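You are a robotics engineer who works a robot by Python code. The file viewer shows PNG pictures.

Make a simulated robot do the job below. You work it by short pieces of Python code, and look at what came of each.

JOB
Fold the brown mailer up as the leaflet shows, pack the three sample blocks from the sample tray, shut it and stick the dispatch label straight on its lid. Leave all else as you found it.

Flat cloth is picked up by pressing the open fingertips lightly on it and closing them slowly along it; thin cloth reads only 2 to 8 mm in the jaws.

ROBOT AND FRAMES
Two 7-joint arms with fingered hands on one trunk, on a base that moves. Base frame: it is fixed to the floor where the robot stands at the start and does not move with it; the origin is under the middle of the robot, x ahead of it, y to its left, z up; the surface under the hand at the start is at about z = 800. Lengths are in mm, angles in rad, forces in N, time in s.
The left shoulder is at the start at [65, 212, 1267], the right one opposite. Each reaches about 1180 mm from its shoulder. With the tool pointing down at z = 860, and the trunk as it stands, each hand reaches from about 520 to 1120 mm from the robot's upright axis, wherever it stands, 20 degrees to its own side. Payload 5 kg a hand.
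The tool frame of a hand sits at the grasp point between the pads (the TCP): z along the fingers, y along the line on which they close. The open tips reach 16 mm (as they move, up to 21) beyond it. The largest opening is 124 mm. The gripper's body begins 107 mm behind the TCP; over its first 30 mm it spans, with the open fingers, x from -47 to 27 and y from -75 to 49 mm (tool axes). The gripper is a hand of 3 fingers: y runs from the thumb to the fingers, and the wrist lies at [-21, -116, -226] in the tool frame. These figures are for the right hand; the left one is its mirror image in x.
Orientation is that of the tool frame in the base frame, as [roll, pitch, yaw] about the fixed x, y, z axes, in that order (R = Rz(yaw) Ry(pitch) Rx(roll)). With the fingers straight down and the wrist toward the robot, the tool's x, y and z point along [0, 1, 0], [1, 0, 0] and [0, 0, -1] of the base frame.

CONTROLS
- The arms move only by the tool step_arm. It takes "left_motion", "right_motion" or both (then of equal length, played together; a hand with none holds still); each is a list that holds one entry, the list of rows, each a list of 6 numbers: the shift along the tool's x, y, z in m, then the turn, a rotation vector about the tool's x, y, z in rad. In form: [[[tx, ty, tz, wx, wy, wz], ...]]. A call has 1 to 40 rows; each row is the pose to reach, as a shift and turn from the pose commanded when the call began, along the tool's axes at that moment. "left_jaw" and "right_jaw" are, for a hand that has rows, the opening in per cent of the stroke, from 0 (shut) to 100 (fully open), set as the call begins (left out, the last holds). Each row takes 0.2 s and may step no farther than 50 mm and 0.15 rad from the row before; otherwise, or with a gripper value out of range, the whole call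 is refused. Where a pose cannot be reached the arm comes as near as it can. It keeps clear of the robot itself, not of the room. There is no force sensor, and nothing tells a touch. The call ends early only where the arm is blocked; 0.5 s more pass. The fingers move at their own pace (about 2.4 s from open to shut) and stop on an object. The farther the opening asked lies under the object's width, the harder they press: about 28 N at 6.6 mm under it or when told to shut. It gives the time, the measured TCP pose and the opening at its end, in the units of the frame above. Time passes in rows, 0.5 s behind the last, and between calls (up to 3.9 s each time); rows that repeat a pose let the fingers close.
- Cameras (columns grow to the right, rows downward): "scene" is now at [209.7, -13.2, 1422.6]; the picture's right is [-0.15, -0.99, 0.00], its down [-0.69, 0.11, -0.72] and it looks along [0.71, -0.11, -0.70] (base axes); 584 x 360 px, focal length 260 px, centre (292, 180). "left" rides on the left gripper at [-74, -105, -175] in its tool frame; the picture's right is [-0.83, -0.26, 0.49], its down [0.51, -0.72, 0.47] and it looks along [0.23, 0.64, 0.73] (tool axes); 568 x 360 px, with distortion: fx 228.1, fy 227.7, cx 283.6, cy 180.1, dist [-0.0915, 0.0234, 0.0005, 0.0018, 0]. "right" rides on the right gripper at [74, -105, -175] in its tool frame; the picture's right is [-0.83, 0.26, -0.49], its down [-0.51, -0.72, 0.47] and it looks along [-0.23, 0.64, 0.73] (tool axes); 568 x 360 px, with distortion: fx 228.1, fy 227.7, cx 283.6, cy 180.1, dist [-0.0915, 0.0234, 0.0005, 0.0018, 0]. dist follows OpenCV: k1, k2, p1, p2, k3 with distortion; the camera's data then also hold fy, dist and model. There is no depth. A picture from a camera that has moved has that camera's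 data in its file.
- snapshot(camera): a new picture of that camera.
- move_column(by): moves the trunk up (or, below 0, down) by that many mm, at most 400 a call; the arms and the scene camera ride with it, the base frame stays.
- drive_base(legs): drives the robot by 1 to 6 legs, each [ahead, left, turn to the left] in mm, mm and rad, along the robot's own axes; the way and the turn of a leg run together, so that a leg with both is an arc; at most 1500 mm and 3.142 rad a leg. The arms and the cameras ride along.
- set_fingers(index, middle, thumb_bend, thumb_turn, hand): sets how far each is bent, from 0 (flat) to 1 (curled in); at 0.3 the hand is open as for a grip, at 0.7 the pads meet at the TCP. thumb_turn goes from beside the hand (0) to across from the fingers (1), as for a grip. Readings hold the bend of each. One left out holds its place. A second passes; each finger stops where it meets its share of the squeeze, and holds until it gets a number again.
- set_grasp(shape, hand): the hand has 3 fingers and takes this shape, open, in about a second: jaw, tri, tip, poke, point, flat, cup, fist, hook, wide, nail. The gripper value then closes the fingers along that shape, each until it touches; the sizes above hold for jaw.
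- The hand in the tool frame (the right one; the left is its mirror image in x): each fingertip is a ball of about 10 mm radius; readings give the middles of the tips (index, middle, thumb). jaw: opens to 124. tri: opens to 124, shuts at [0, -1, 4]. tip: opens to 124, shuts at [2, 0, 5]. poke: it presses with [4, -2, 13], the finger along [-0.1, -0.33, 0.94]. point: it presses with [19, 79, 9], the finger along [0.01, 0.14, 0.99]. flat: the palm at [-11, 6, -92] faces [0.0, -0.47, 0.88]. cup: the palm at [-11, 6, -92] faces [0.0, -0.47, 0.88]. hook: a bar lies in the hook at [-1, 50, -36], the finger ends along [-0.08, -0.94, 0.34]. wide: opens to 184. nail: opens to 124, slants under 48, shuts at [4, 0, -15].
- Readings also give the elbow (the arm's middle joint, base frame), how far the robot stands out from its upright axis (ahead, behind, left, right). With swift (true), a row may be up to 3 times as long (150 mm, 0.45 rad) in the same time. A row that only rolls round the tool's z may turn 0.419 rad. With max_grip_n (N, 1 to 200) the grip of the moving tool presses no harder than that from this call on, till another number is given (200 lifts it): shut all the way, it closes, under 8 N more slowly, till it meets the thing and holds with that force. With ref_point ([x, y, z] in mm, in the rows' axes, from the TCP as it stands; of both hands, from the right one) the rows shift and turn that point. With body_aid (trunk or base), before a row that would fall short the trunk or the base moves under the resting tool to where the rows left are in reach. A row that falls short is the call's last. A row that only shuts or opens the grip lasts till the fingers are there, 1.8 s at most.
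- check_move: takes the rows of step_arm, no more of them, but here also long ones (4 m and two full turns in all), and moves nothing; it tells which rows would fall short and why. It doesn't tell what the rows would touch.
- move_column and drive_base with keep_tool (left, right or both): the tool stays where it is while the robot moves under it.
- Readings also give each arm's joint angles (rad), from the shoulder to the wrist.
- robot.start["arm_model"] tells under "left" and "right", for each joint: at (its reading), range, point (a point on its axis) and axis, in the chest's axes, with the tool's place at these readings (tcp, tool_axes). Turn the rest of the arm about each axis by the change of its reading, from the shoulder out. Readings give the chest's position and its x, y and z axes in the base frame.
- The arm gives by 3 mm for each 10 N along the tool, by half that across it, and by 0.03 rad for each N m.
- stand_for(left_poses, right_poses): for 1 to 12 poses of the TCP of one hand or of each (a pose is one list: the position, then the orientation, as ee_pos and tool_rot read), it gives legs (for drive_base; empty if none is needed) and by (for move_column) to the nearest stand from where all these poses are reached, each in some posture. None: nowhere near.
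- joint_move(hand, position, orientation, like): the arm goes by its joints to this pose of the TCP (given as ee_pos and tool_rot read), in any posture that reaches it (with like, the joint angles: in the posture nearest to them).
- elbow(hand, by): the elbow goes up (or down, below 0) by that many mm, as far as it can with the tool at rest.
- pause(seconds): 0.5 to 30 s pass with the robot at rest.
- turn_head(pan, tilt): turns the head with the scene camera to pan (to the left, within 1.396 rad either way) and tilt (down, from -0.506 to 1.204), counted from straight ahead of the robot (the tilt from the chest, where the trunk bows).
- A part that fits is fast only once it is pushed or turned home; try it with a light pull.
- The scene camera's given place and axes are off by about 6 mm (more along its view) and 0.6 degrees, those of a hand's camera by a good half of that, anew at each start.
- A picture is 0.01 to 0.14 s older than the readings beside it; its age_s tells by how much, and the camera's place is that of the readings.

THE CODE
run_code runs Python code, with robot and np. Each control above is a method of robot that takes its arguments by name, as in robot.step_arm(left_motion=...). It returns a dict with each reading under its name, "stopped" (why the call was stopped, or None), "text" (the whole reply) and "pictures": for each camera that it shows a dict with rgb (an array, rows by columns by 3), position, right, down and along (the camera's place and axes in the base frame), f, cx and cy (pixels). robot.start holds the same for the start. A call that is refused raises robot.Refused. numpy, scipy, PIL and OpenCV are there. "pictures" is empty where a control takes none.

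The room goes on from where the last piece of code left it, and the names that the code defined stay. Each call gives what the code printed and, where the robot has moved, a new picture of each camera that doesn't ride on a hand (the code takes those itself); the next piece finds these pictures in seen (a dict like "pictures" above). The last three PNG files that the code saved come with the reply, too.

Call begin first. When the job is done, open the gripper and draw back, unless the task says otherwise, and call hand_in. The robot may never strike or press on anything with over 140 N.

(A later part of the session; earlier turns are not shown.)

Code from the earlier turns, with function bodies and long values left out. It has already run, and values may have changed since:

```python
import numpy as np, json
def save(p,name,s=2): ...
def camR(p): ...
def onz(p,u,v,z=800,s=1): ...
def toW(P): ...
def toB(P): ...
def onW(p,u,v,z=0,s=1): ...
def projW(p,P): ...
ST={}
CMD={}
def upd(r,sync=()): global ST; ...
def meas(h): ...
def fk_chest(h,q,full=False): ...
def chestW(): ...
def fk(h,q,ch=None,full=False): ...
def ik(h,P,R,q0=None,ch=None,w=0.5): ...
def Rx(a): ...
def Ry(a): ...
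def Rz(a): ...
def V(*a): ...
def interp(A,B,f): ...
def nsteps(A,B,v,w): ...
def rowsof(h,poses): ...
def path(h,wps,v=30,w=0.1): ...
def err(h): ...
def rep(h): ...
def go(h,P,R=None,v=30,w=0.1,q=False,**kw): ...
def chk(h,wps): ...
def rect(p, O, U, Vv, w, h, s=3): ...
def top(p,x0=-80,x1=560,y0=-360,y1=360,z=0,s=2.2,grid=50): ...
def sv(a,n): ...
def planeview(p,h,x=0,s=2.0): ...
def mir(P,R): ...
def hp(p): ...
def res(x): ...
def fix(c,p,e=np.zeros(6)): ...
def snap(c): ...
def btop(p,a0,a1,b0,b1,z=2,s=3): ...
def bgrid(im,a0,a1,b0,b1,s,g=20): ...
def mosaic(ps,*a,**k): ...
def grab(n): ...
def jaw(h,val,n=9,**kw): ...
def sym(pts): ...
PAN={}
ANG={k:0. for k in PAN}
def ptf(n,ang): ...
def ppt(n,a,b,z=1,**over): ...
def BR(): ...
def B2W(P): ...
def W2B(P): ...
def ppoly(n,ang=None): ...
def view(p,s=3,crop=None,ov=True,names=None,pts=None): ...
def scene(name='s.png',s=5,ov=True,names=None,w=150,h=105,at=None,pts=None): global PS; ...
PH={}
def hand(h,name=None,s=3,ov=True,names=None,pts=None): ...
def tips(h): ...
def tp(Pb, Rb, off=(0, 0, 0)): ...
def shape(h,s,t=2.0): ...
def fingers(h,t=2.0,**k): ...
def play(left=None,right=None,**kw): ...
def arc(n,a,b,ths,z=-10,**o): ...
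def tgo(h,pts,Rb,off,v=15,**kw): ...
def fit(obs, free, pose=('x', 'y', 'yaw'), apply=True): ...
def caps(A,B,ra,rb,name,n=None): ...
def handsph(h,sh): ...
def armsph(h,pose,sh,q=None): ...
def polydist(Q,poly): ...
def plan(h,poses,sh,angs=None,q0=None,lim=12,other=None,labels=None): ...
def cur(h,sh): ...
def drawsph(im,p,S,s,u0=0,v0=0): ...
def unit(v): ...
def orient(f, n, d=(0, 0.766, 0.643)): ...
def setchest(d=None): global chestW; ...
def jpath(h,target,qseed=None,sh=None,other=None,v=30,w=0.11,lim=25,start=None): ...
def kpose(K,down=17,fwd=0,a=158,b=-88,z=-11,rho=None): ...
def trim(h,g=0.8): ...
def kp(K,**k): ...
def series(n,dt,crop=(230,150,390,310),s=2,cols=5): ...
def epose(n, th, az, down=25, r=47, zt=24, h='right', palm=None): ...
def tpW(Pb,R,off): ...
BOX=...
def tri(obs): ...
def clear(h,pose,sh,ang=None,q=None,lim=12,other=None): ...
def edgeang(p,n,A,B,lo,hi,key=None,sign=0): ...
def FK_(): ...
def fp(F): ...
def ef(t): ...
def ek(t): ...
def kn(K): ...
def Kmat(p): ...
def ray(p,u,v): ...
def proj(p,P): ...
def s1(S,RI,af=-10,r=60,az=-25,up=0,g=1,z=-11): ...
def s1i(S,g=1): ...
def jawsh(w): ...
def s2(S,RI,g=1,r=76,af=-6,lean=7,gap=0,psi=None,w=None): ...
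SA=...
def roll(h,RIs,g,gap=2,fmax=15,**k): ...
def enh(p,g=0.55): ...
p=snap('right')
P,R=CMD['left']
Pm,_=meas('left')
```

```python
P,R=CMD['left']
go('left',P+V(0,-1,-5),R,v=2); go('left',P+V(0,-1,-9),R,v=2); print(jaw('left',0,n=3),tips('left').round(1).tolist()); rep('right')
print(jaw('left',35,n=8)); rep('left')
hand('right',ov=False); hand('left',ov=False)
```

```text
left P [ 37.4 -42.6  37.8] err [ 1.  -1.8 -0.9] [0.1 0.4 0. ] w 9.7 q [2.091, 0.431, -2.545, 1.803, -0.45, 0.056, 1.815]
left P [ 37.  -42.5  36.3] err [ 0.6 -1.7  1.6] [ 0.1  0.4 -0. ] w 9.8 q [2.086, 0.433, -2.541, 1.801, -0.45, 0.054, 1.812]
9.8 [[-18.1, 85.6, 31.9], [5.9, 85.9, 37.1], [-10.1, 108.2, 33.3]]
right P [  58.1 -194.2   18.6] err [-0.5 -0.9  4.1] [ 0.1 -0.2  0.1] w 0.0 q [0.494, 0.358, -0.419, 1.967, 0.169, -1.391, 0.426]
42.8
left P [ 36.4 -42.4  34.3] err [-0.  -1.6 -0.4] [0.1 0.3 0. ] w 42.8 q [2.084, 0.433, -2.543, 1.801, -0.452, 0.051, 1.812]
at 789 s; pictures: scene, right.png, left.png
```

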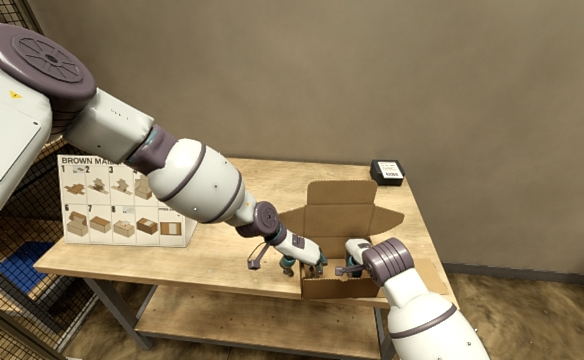

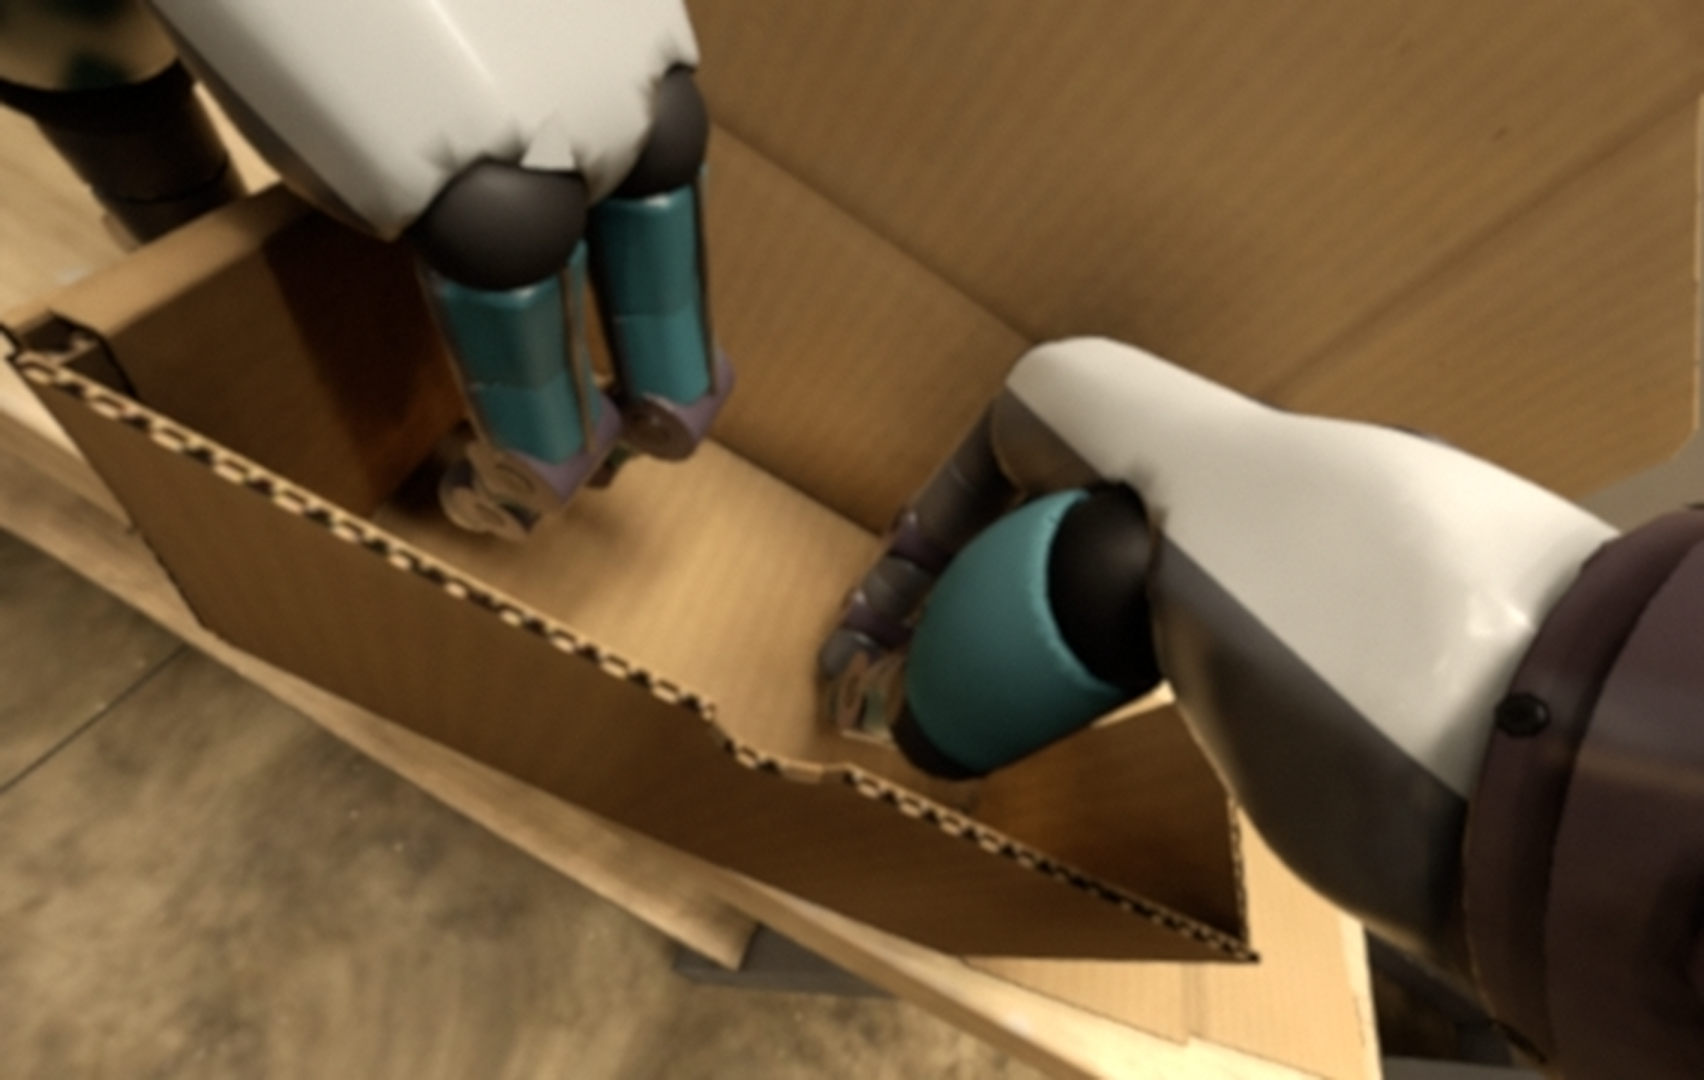

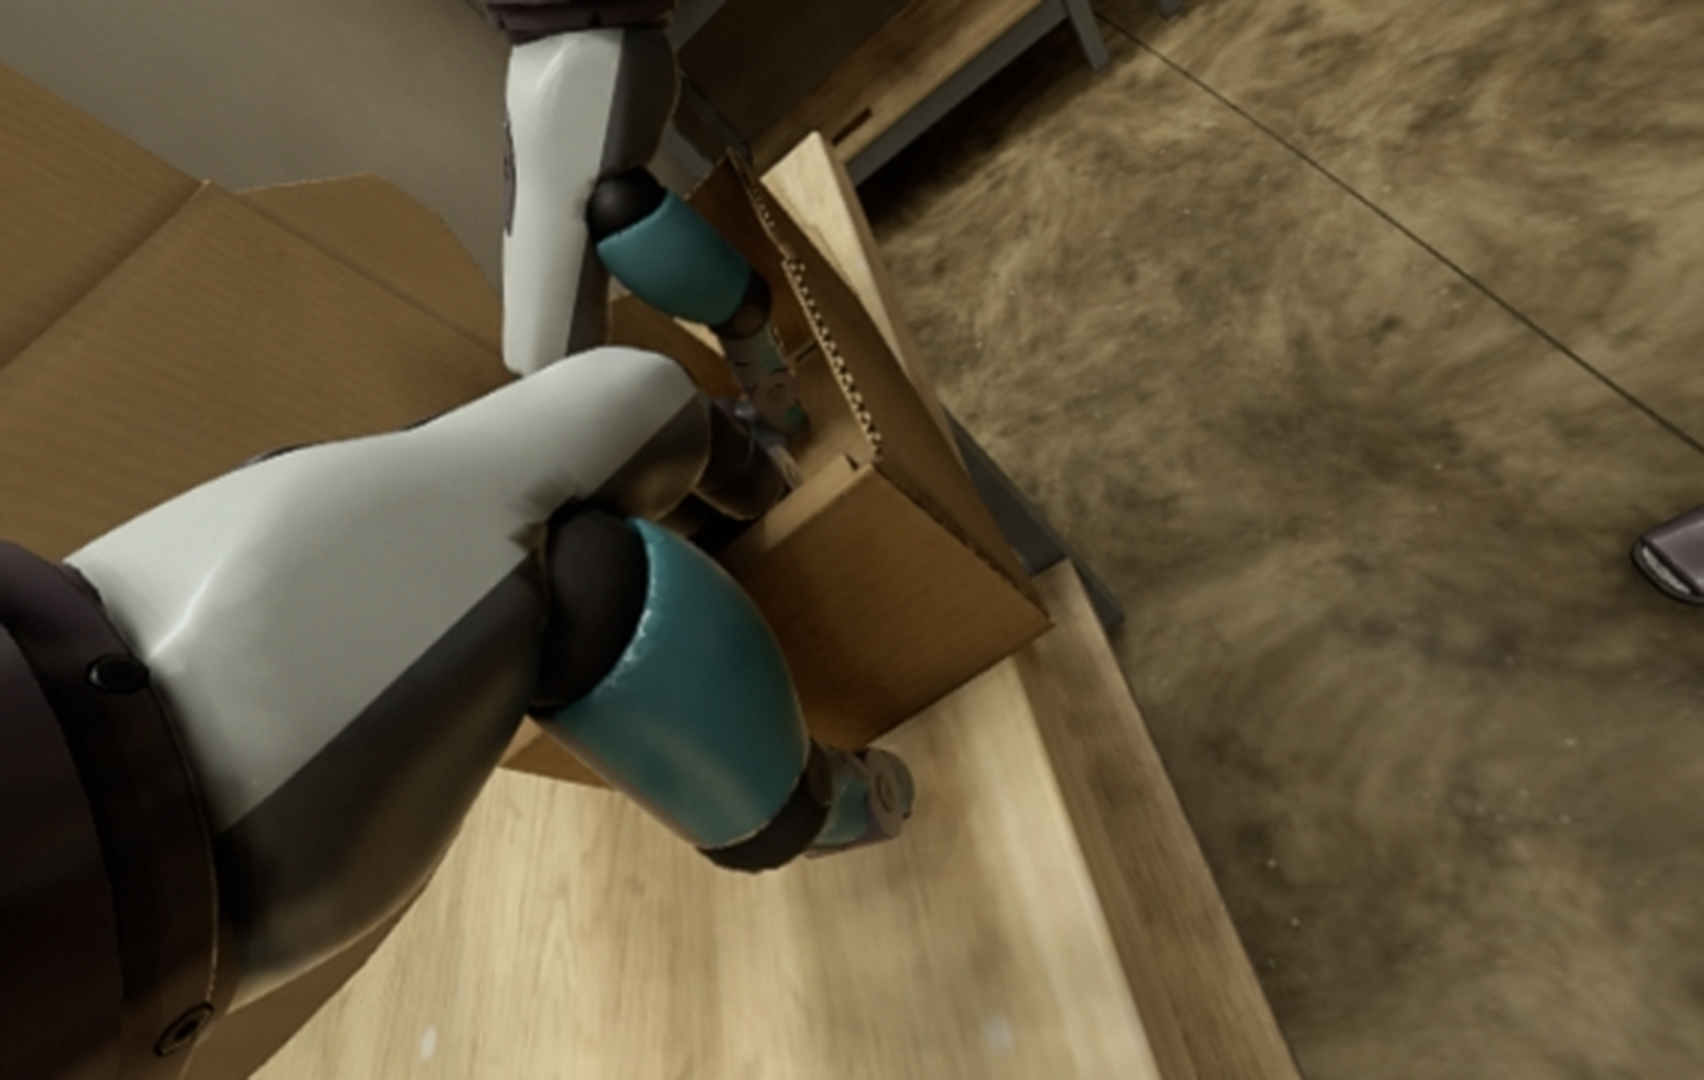

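```python
ANG.update(Sl=90,Rl=90,Il=90,eFl=90,eKl=90)
print({n:np.round(np.array(PAN[n][0] if isinstance(PAN[n],(tuple,list)) else 0),1).tolist() if False else None for n in []})
print(PAN['F'],PAN['Sl'],PAN['eFr'],PAN['L'],PAN['Wl'],PAN['T'],PAN['Il'],sep='\n')
fit([(PH['right'],3,[('F',-169,-105,1255,958),('F',-169,105,15,360),('base',-66.5,108,205,625),('base',-66.5,-108,958,960)]),(PH['left'],3,[('base',-66.5,108,1052,624),('F',-169,105,878,460),('F',-169,-105,730,150),('L',300,-97.5,207,181)])],['F','K'])
scene(); hand('right'); hand('left')
```

```text
{}
('base', (-66.5, 0), (-1, 0), [(-66.5, 105), (-169, 105), (-169, 11), (-162, 9), (-158, 0.1), (-158, -0.1), (-162, -9), (-169, -11), (-169, -105), (-66.5, -105)])
('base', (0, 108.0), (0, 1), [(-68, 108.0), (-68, 211), (68, 211), (68, 108.0)])
('F', (0, -105), (0, -1), [(-69.5, -105), (-69.5, -163), (-73, -167.5), (-152, -167.5), (-166.5, -143), (-167, -105)])
('K', (170, 0), (1, 0), [(170, 97.5), (300, 97.5), (300, -97.5), (170, -97.5)])
('L', (0, 97.5), (0, 1), [(172, 97.5), (176, 120), (186, 142), (200, 162), (227, 191), (255, 191.5), (262, 186), (292, 97.5)])
('L', (300, 0), (1, 0), [(300, 93.5), (360, 93.5), (374, 88), (380, 74), (380, -74), (374, -88), (360, -93.5), (300, -93.5)])
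('Rl', (0, 218.5), (0, 1), [(-64, 218.5), (-61, 319), (-46, 319), (-44, 322), (-26, 322), (-24, 319), (24, 319), (26, 322), (44, 322), (46, 319), (61, 319), (64, 218.5)])
res px [-0.1 -0.1 -0.8 -6.2  2.3  2.3 -2.4 -0.  -1.7 -1.5 -3.8 -5.3 -1.2 -2.1 -0.6 -0.3]
BOX {'c': array([  55.1, -147. ,    0. ]), 'yaw': np.float64(7.0)} {'F': np.float64(88.3), 'K': np.float64(86.8)}
at 789 s; pictures: s.png, right.png, left.png
```

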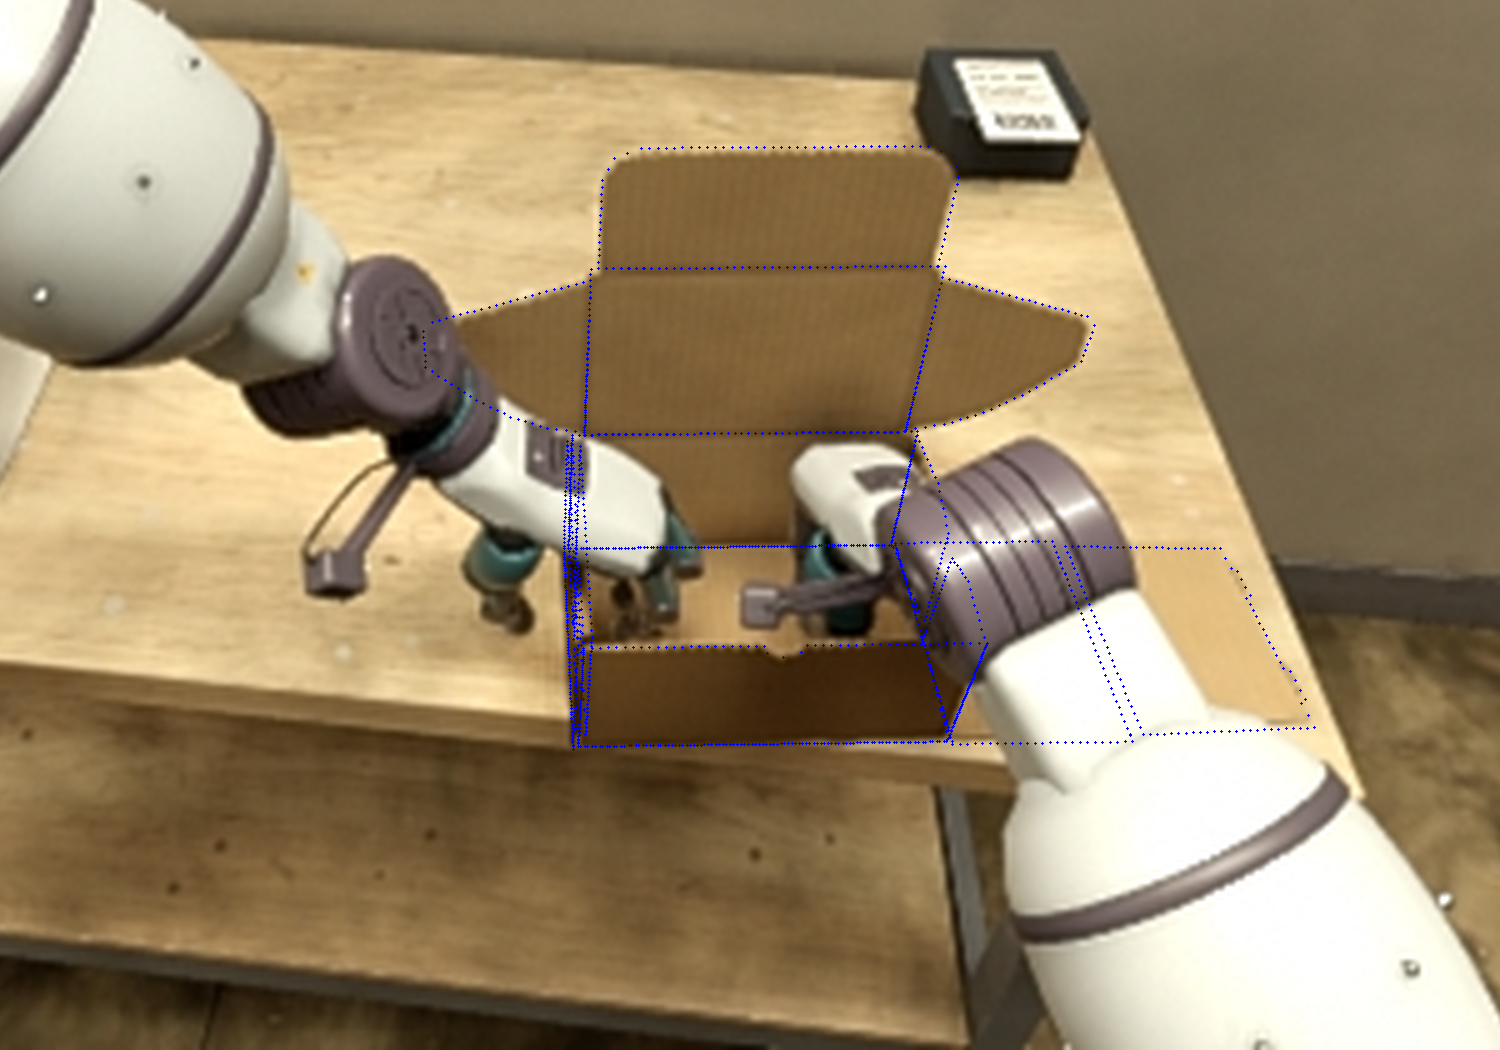

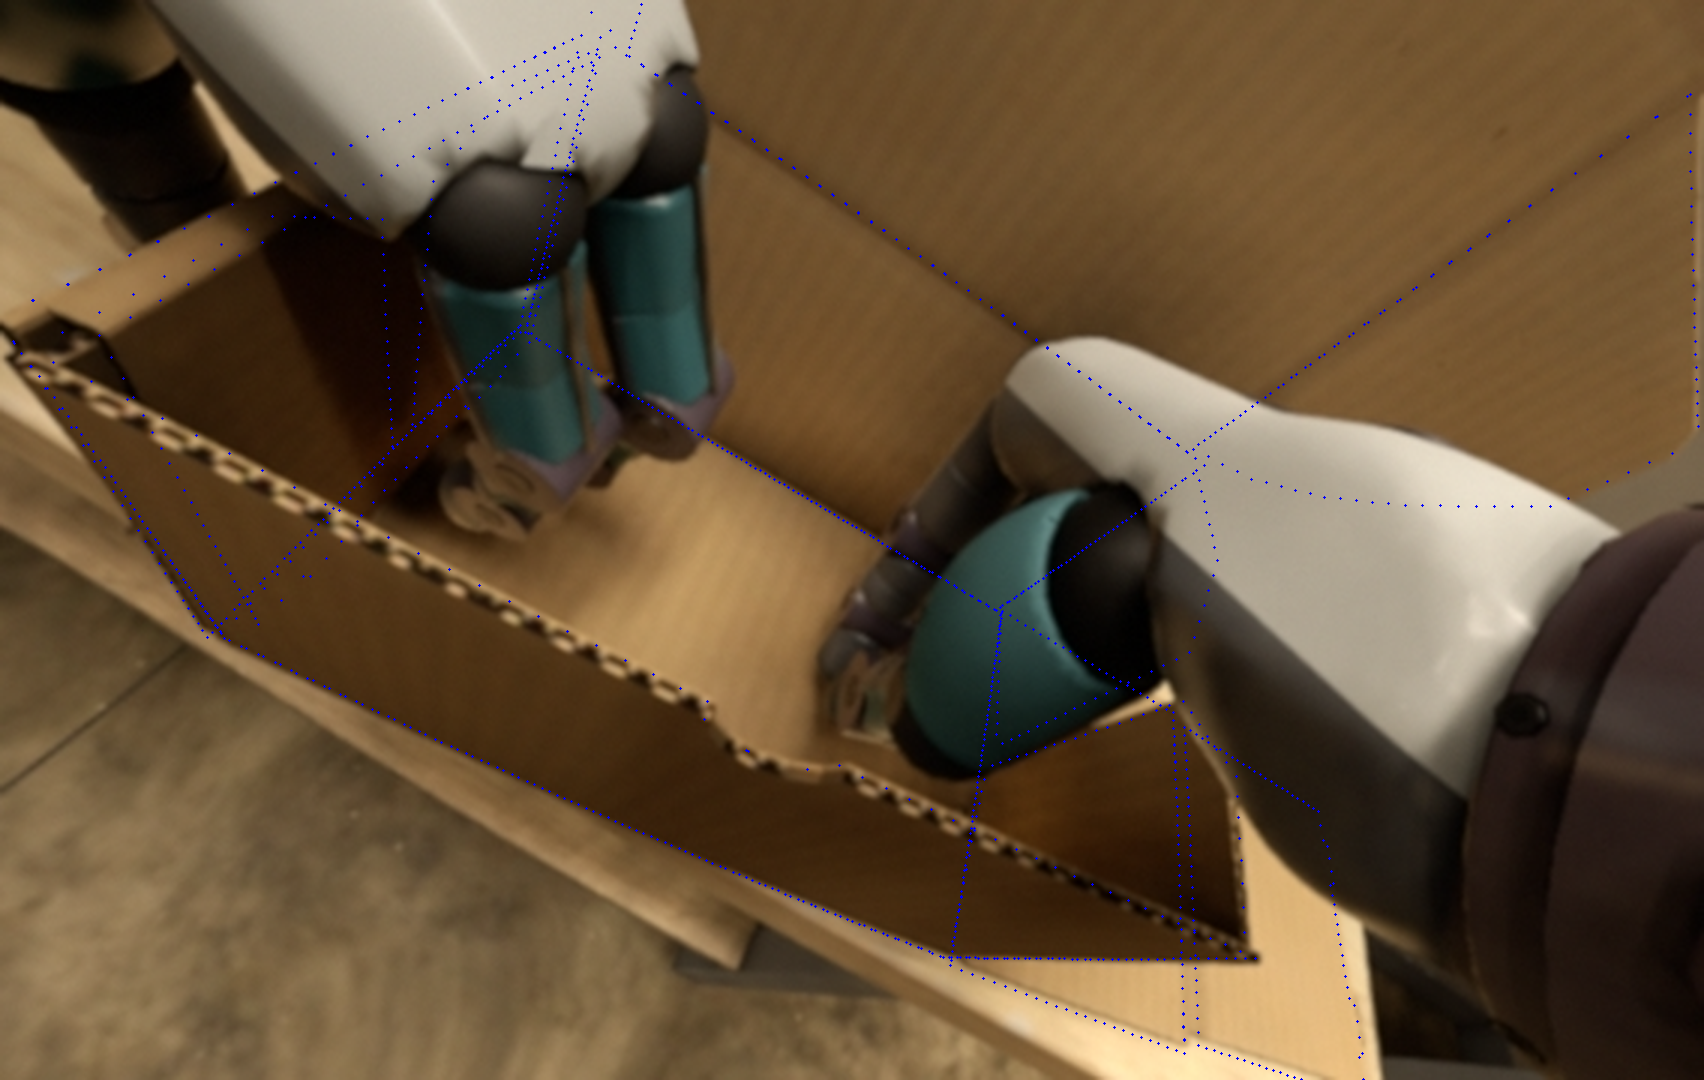

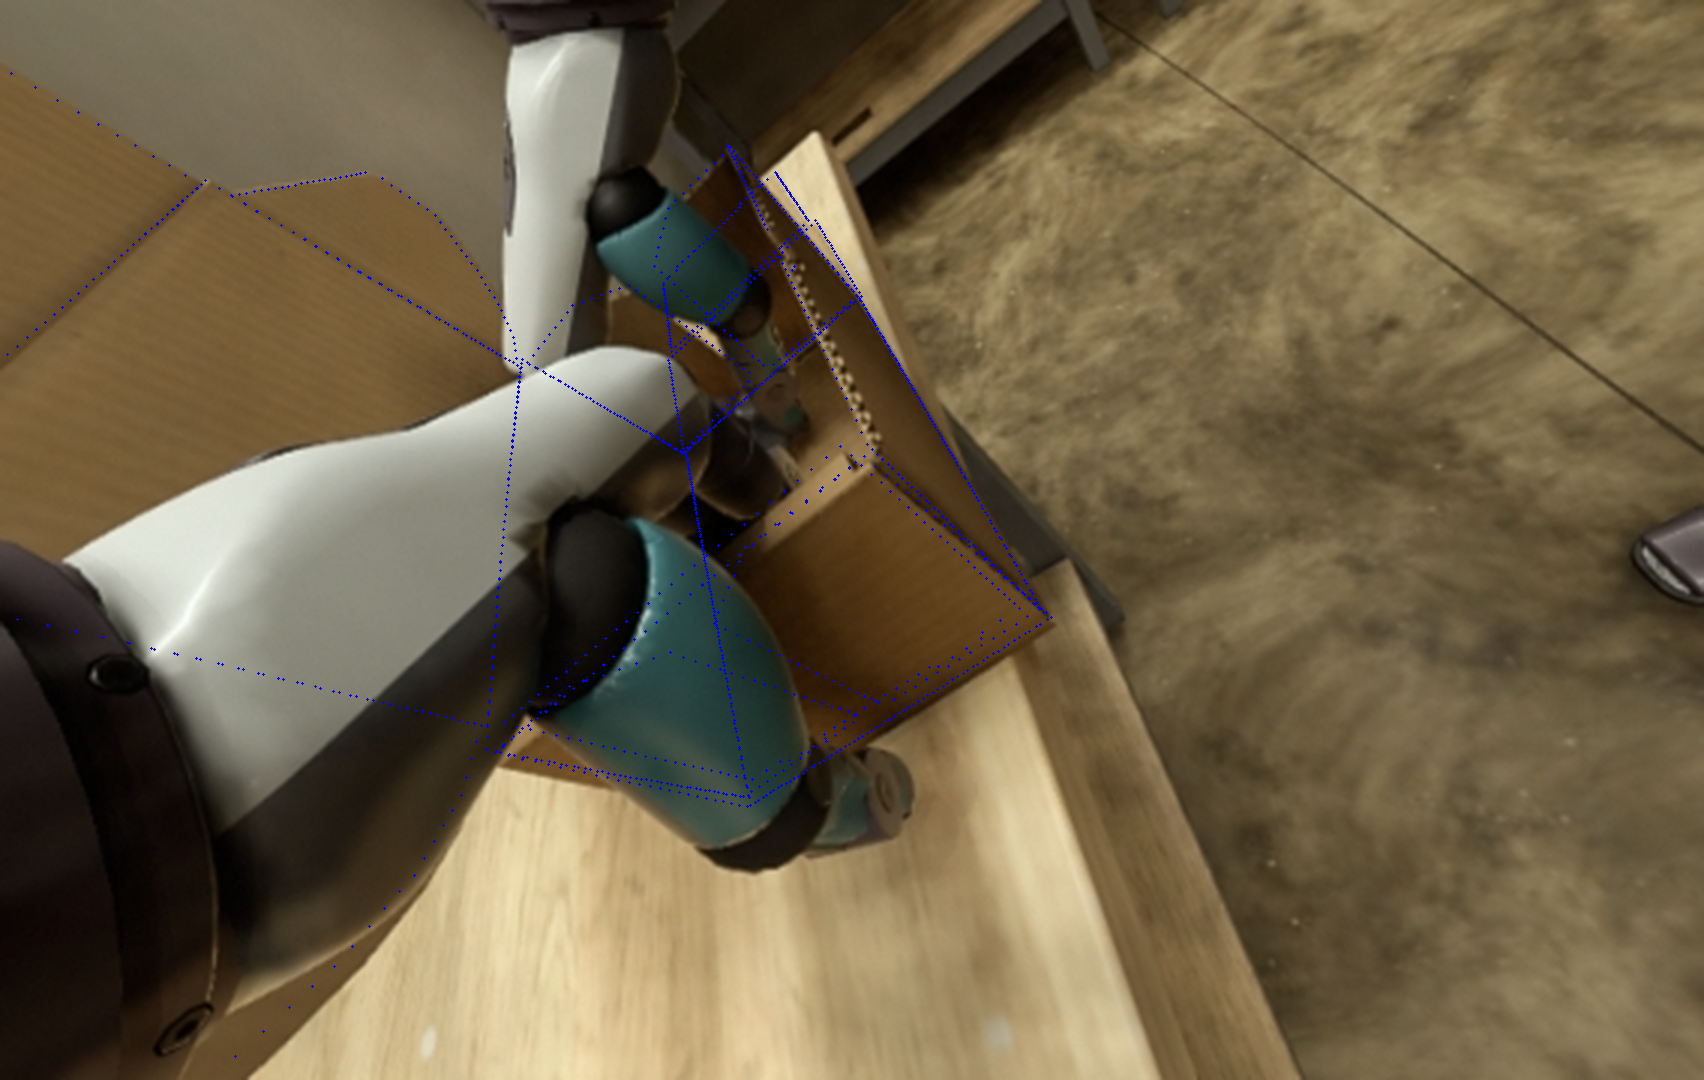

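```python
BOX['c'][1]=-145.5
def rigid(pose,c0,y0,c1,y1):
    R=Rz(y1-y0); return V(*c1)+R@(pose[0]-V(*c0)),R@pose[1]
B0=dict(c=BOX['c'].copy(),yaw=BOX['yaw'])
tc,ty=V(58,-15,0),-6.0
for h,sh in (('left','shut'),('right','shut')):
    ps=[rigid(CMD[h],B0['c'],B0['yaw'],B0['c']+(tc-B0['c'])*f,B0['yaw']+(ty-B0['yaw'])*f) for f in np.linspace(0,1,5)]
    plan(h,ps,sh,lim=-100)
BOX['c']=tc.copy();BOX['yaw']=ty
Ss=[-2,10,25,50,75,90]
r_=[s1i(S,-1) for S in Ss]
q=plan('right',[x[0] for x in r_],'point',[x[1] for x in r_],q0=np.array(ST['right_joint angles']),labels=Ss)
print(B2W(ppoly('Ir')).round())
BOX.update(c=B0['c'].copy(),yaw=B0['yaw'])
```

```text
0 e0 [ 2.1  0.4 -2.5  1.8 -0.6  0.1  1.9] el [-107.  327.  602.] 
1 e0 [ 2.   0.5 -2.5  1.8 -0.6  0.2  1.8] el [-124.  366.  586.] 
2 e0 [ 2.   0.6 -2.4  1.7 -0.6  0.3  1.7] el [-141.  398.  571.] 
3 e0 [ 2.   0.7 -2.4  1.7 -0.6  0.4  1.6] el [-157.  424.  557.] 
4 e0 [ 2.   0.7 -2.3  1.7 -0.6  0.5  1.5] el [-172.  442.  547.] 
0 e0 [ 0.5  0.4 -0.4  2.   0.2 -1.4  0.4] el [-418. -436.   97.] 
1 e0 [ 0.5  0.3 -0.5  2.   0.1 -1.4  0.5] el [-413. -406.   89.] 
2 e0 [ 0.5  0.2 -0.5  1.9 -0.  -1.5  0.6] el [-408. -375.   83.] 
3 e0 [ 0.5  0.2 -0.5  1.9 -0.1 -1.5  0.6] el [-404. -344.   80.] 
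4 e0 [ 0.5  0.1 -0.6  1.9 -0.2 -1.5  0.7] el [-400. -312.   78.] 
-2 e0 [-0.1  0.4 -0.2  1.5  0.1  0.7  0.3] el [-656. -478.  111.] Ir/idx2:-2 table/idx3:6
10 e0 [-0.1  0.4 -0.1  1.6  0.1  0.6  0.3] el [-669. -487.  119.] Ir/idx2:-1
25 e0 [-0.1  0.6 -0.1  1.9  0.1  0.3  0.3] el [-677. -535.  149.] Ir/idx3:1
50 e0 [-0.1  0.6 -0.2  2.1  0.2 -0.   0.3] el [-650. -566.  162.] Ir/idx3:1
75 e0 [ 0.1  0.7 -0.3  2.2  0.2 -0.2  0.3] el [-587. -581.  161.] Ir/idx3:1
90 e0 [ 0.2  0.7 -0.5  2.2  0.3 -0.4  0.3] el [-535. -583.  160.] Ir/idx3:1
[[ -28. -226.    1.]
 [ -36. -326.    1.]
 [ -21. -327.    1.]
 [ -19. -331.    1.]
 [  -2. -333.    1.]
 [   1. -330.    1.]
 [  49. -335.    1.]
 [  50. -338.    1.]
 [  68. -340.    1.]
 [  70. -337.    1.]
 [  85. -339.    1.]
 [  99. -239.    1.]]
at 789 s; pictures: none, as the robot has not moved
```

```python
print(jaw('left',0,n=9,max_grip_n=200))
go('right',CMD['right'][0]+V(0,0,2),v=2)
fs=np.linspace(0,1,25)[1:]
seq={h:[rigid(CMD[h],B0['c'],B0['yaw'],B0['c']+(tc-B0['c'])*f,B0['yaw']+(ty-B0['yaw'])*f) for f in fs] for h in ('left','right')}
play(**seq); rep('left');rep('right')
BOX['c']=tc.copy();BOX['yaw']=ty
scene(); hand('right'); hand('left')
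```

```text
0.4
right P [  58.5 -195.1   18.6] err [-0.2 -1.8  2.1] [-0.  -0.1  0.2] w 0.0 q [0.494, 0.358, -0.419, 1.969, 0.173, -1.396, 0.426]
left P [64.8 89.  35.5] err [ 1.4 -2.2  0.8] [ 0.1 -0.   0.4] w 0.6 q [1.904, 0.764, -2.255, 1.655, -0.766, 0.522, 1.646]
right P [ 51.9 -62.7  19.7] err [ 1.2 -0.3  3.2] [-0.1 -0.1  0.2] w 0.0 q [0.609, 0.213, -0.693, 1.892, -0.103, -1.564, 0.82]
at 798 s; pictures: scene, s.png, right.png, left.png
```

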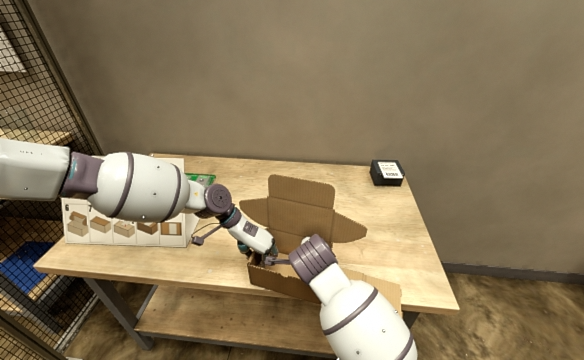

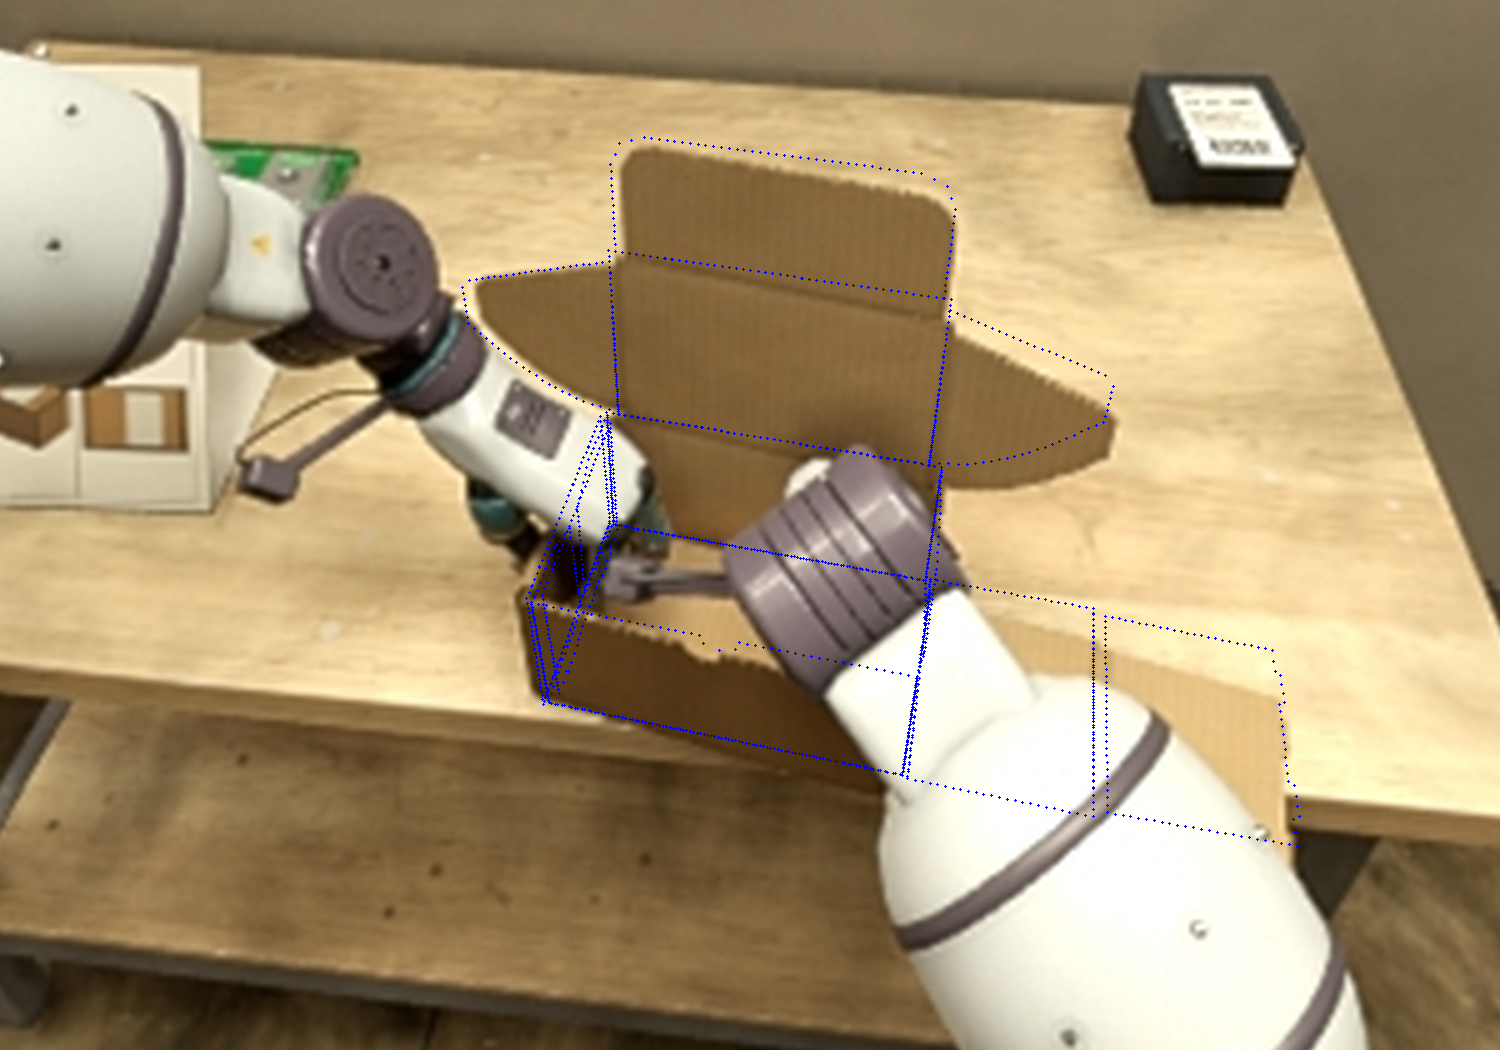

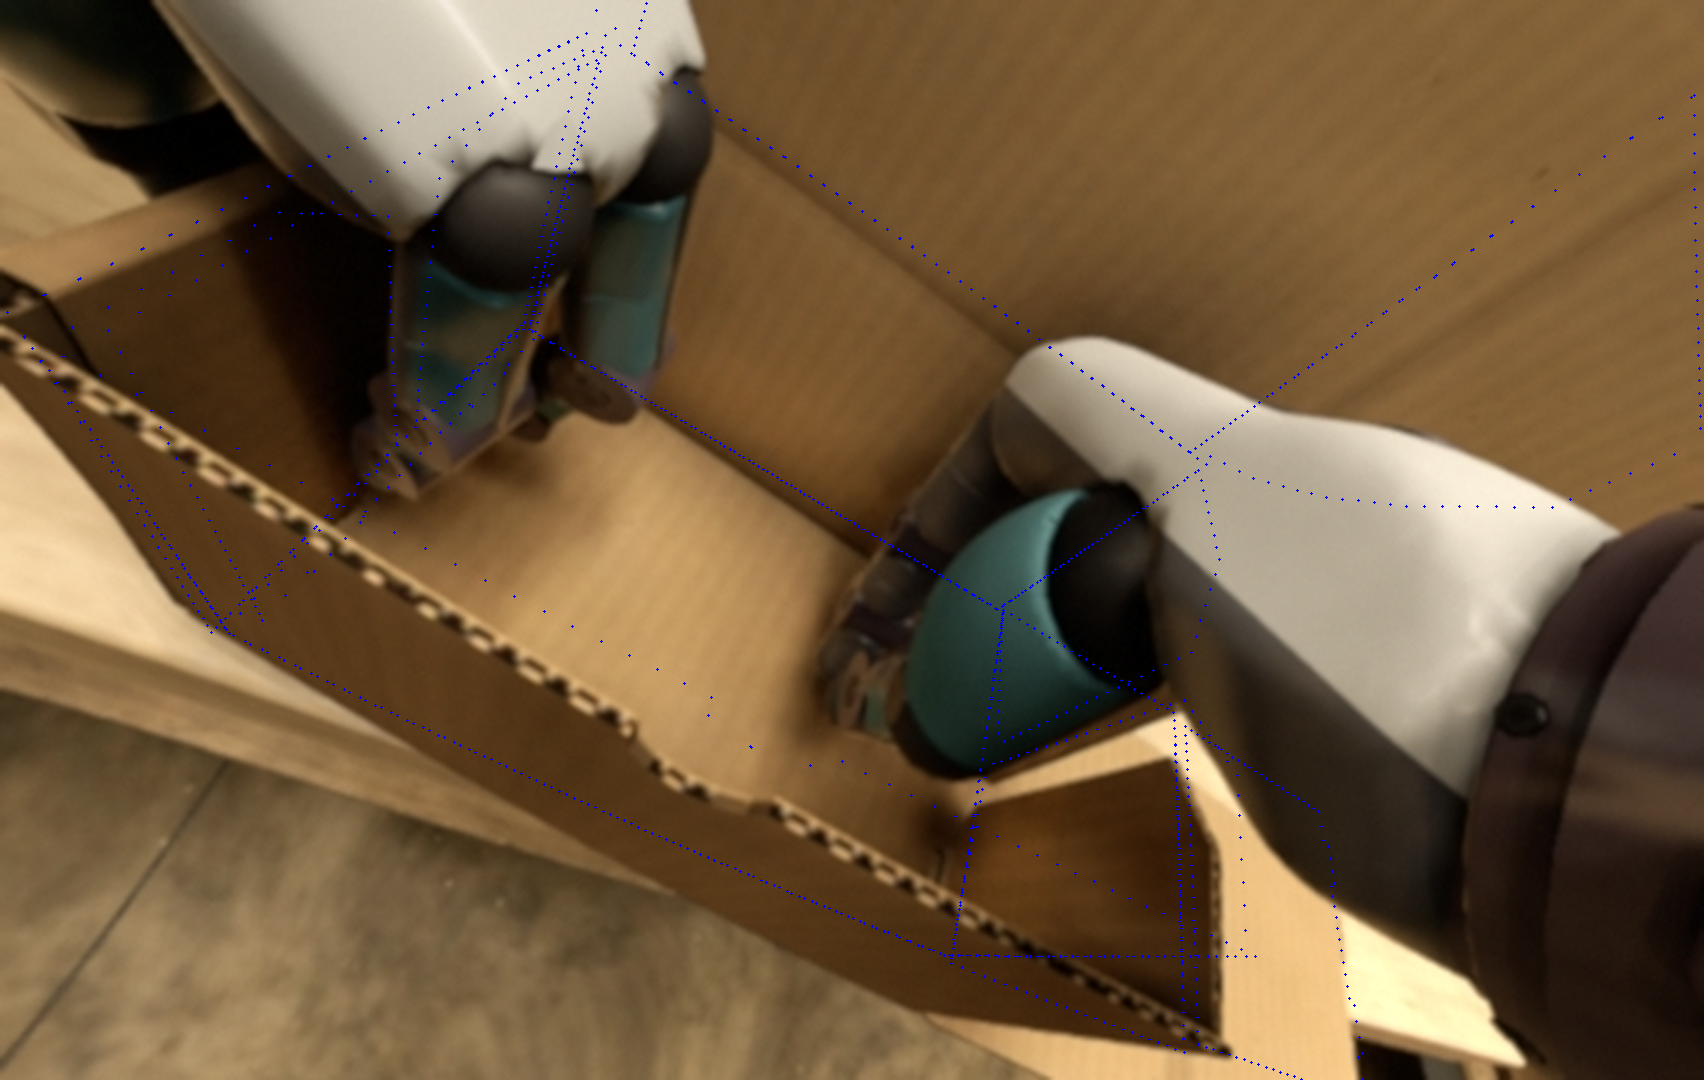

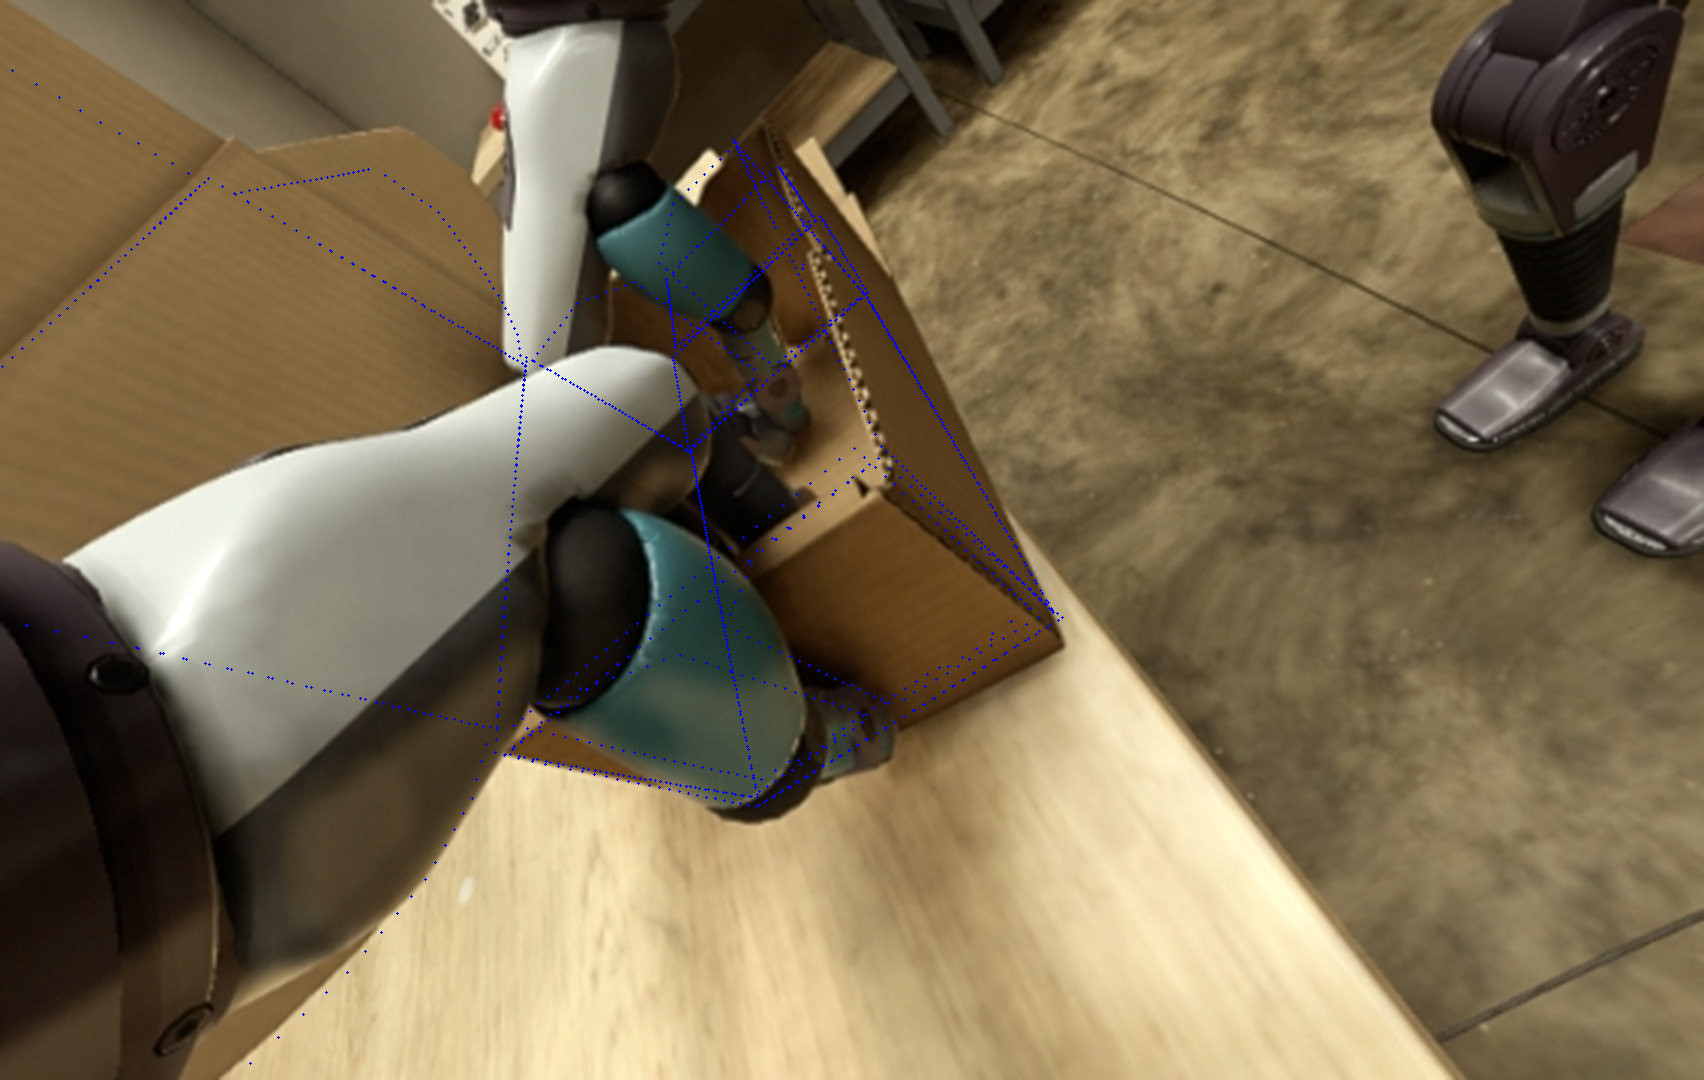

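```python
print(tips('left'),ST['left_bend'],ST['left_fingertips'])
print(jaw('left',35,n=9)); rep('right')
scene(); hand('right'); hand('left')
```

```text
[[-15.1  96.8  28.8]
 [ 12.7  94.1  31.8]
 [ -3.3 119.3  32. ]] [0.7, 0.7, 0.68, 1.0] [[-11.6, 7.5, 5.3], [16.4, 9.8, 5.7], [0.2, -15.2, 3.6]]
44.2
right P [ 51.9 -62.7  19.6] err [ 1.2 -0.3  3.1] [-0.1  0.   0.3] w 0.0 q [0.607, 0.213, -0.693, 1.892, -0.101, -1.564, 0.819]
at 802 s; pictures: scene, s.png, right.png, left.png
```

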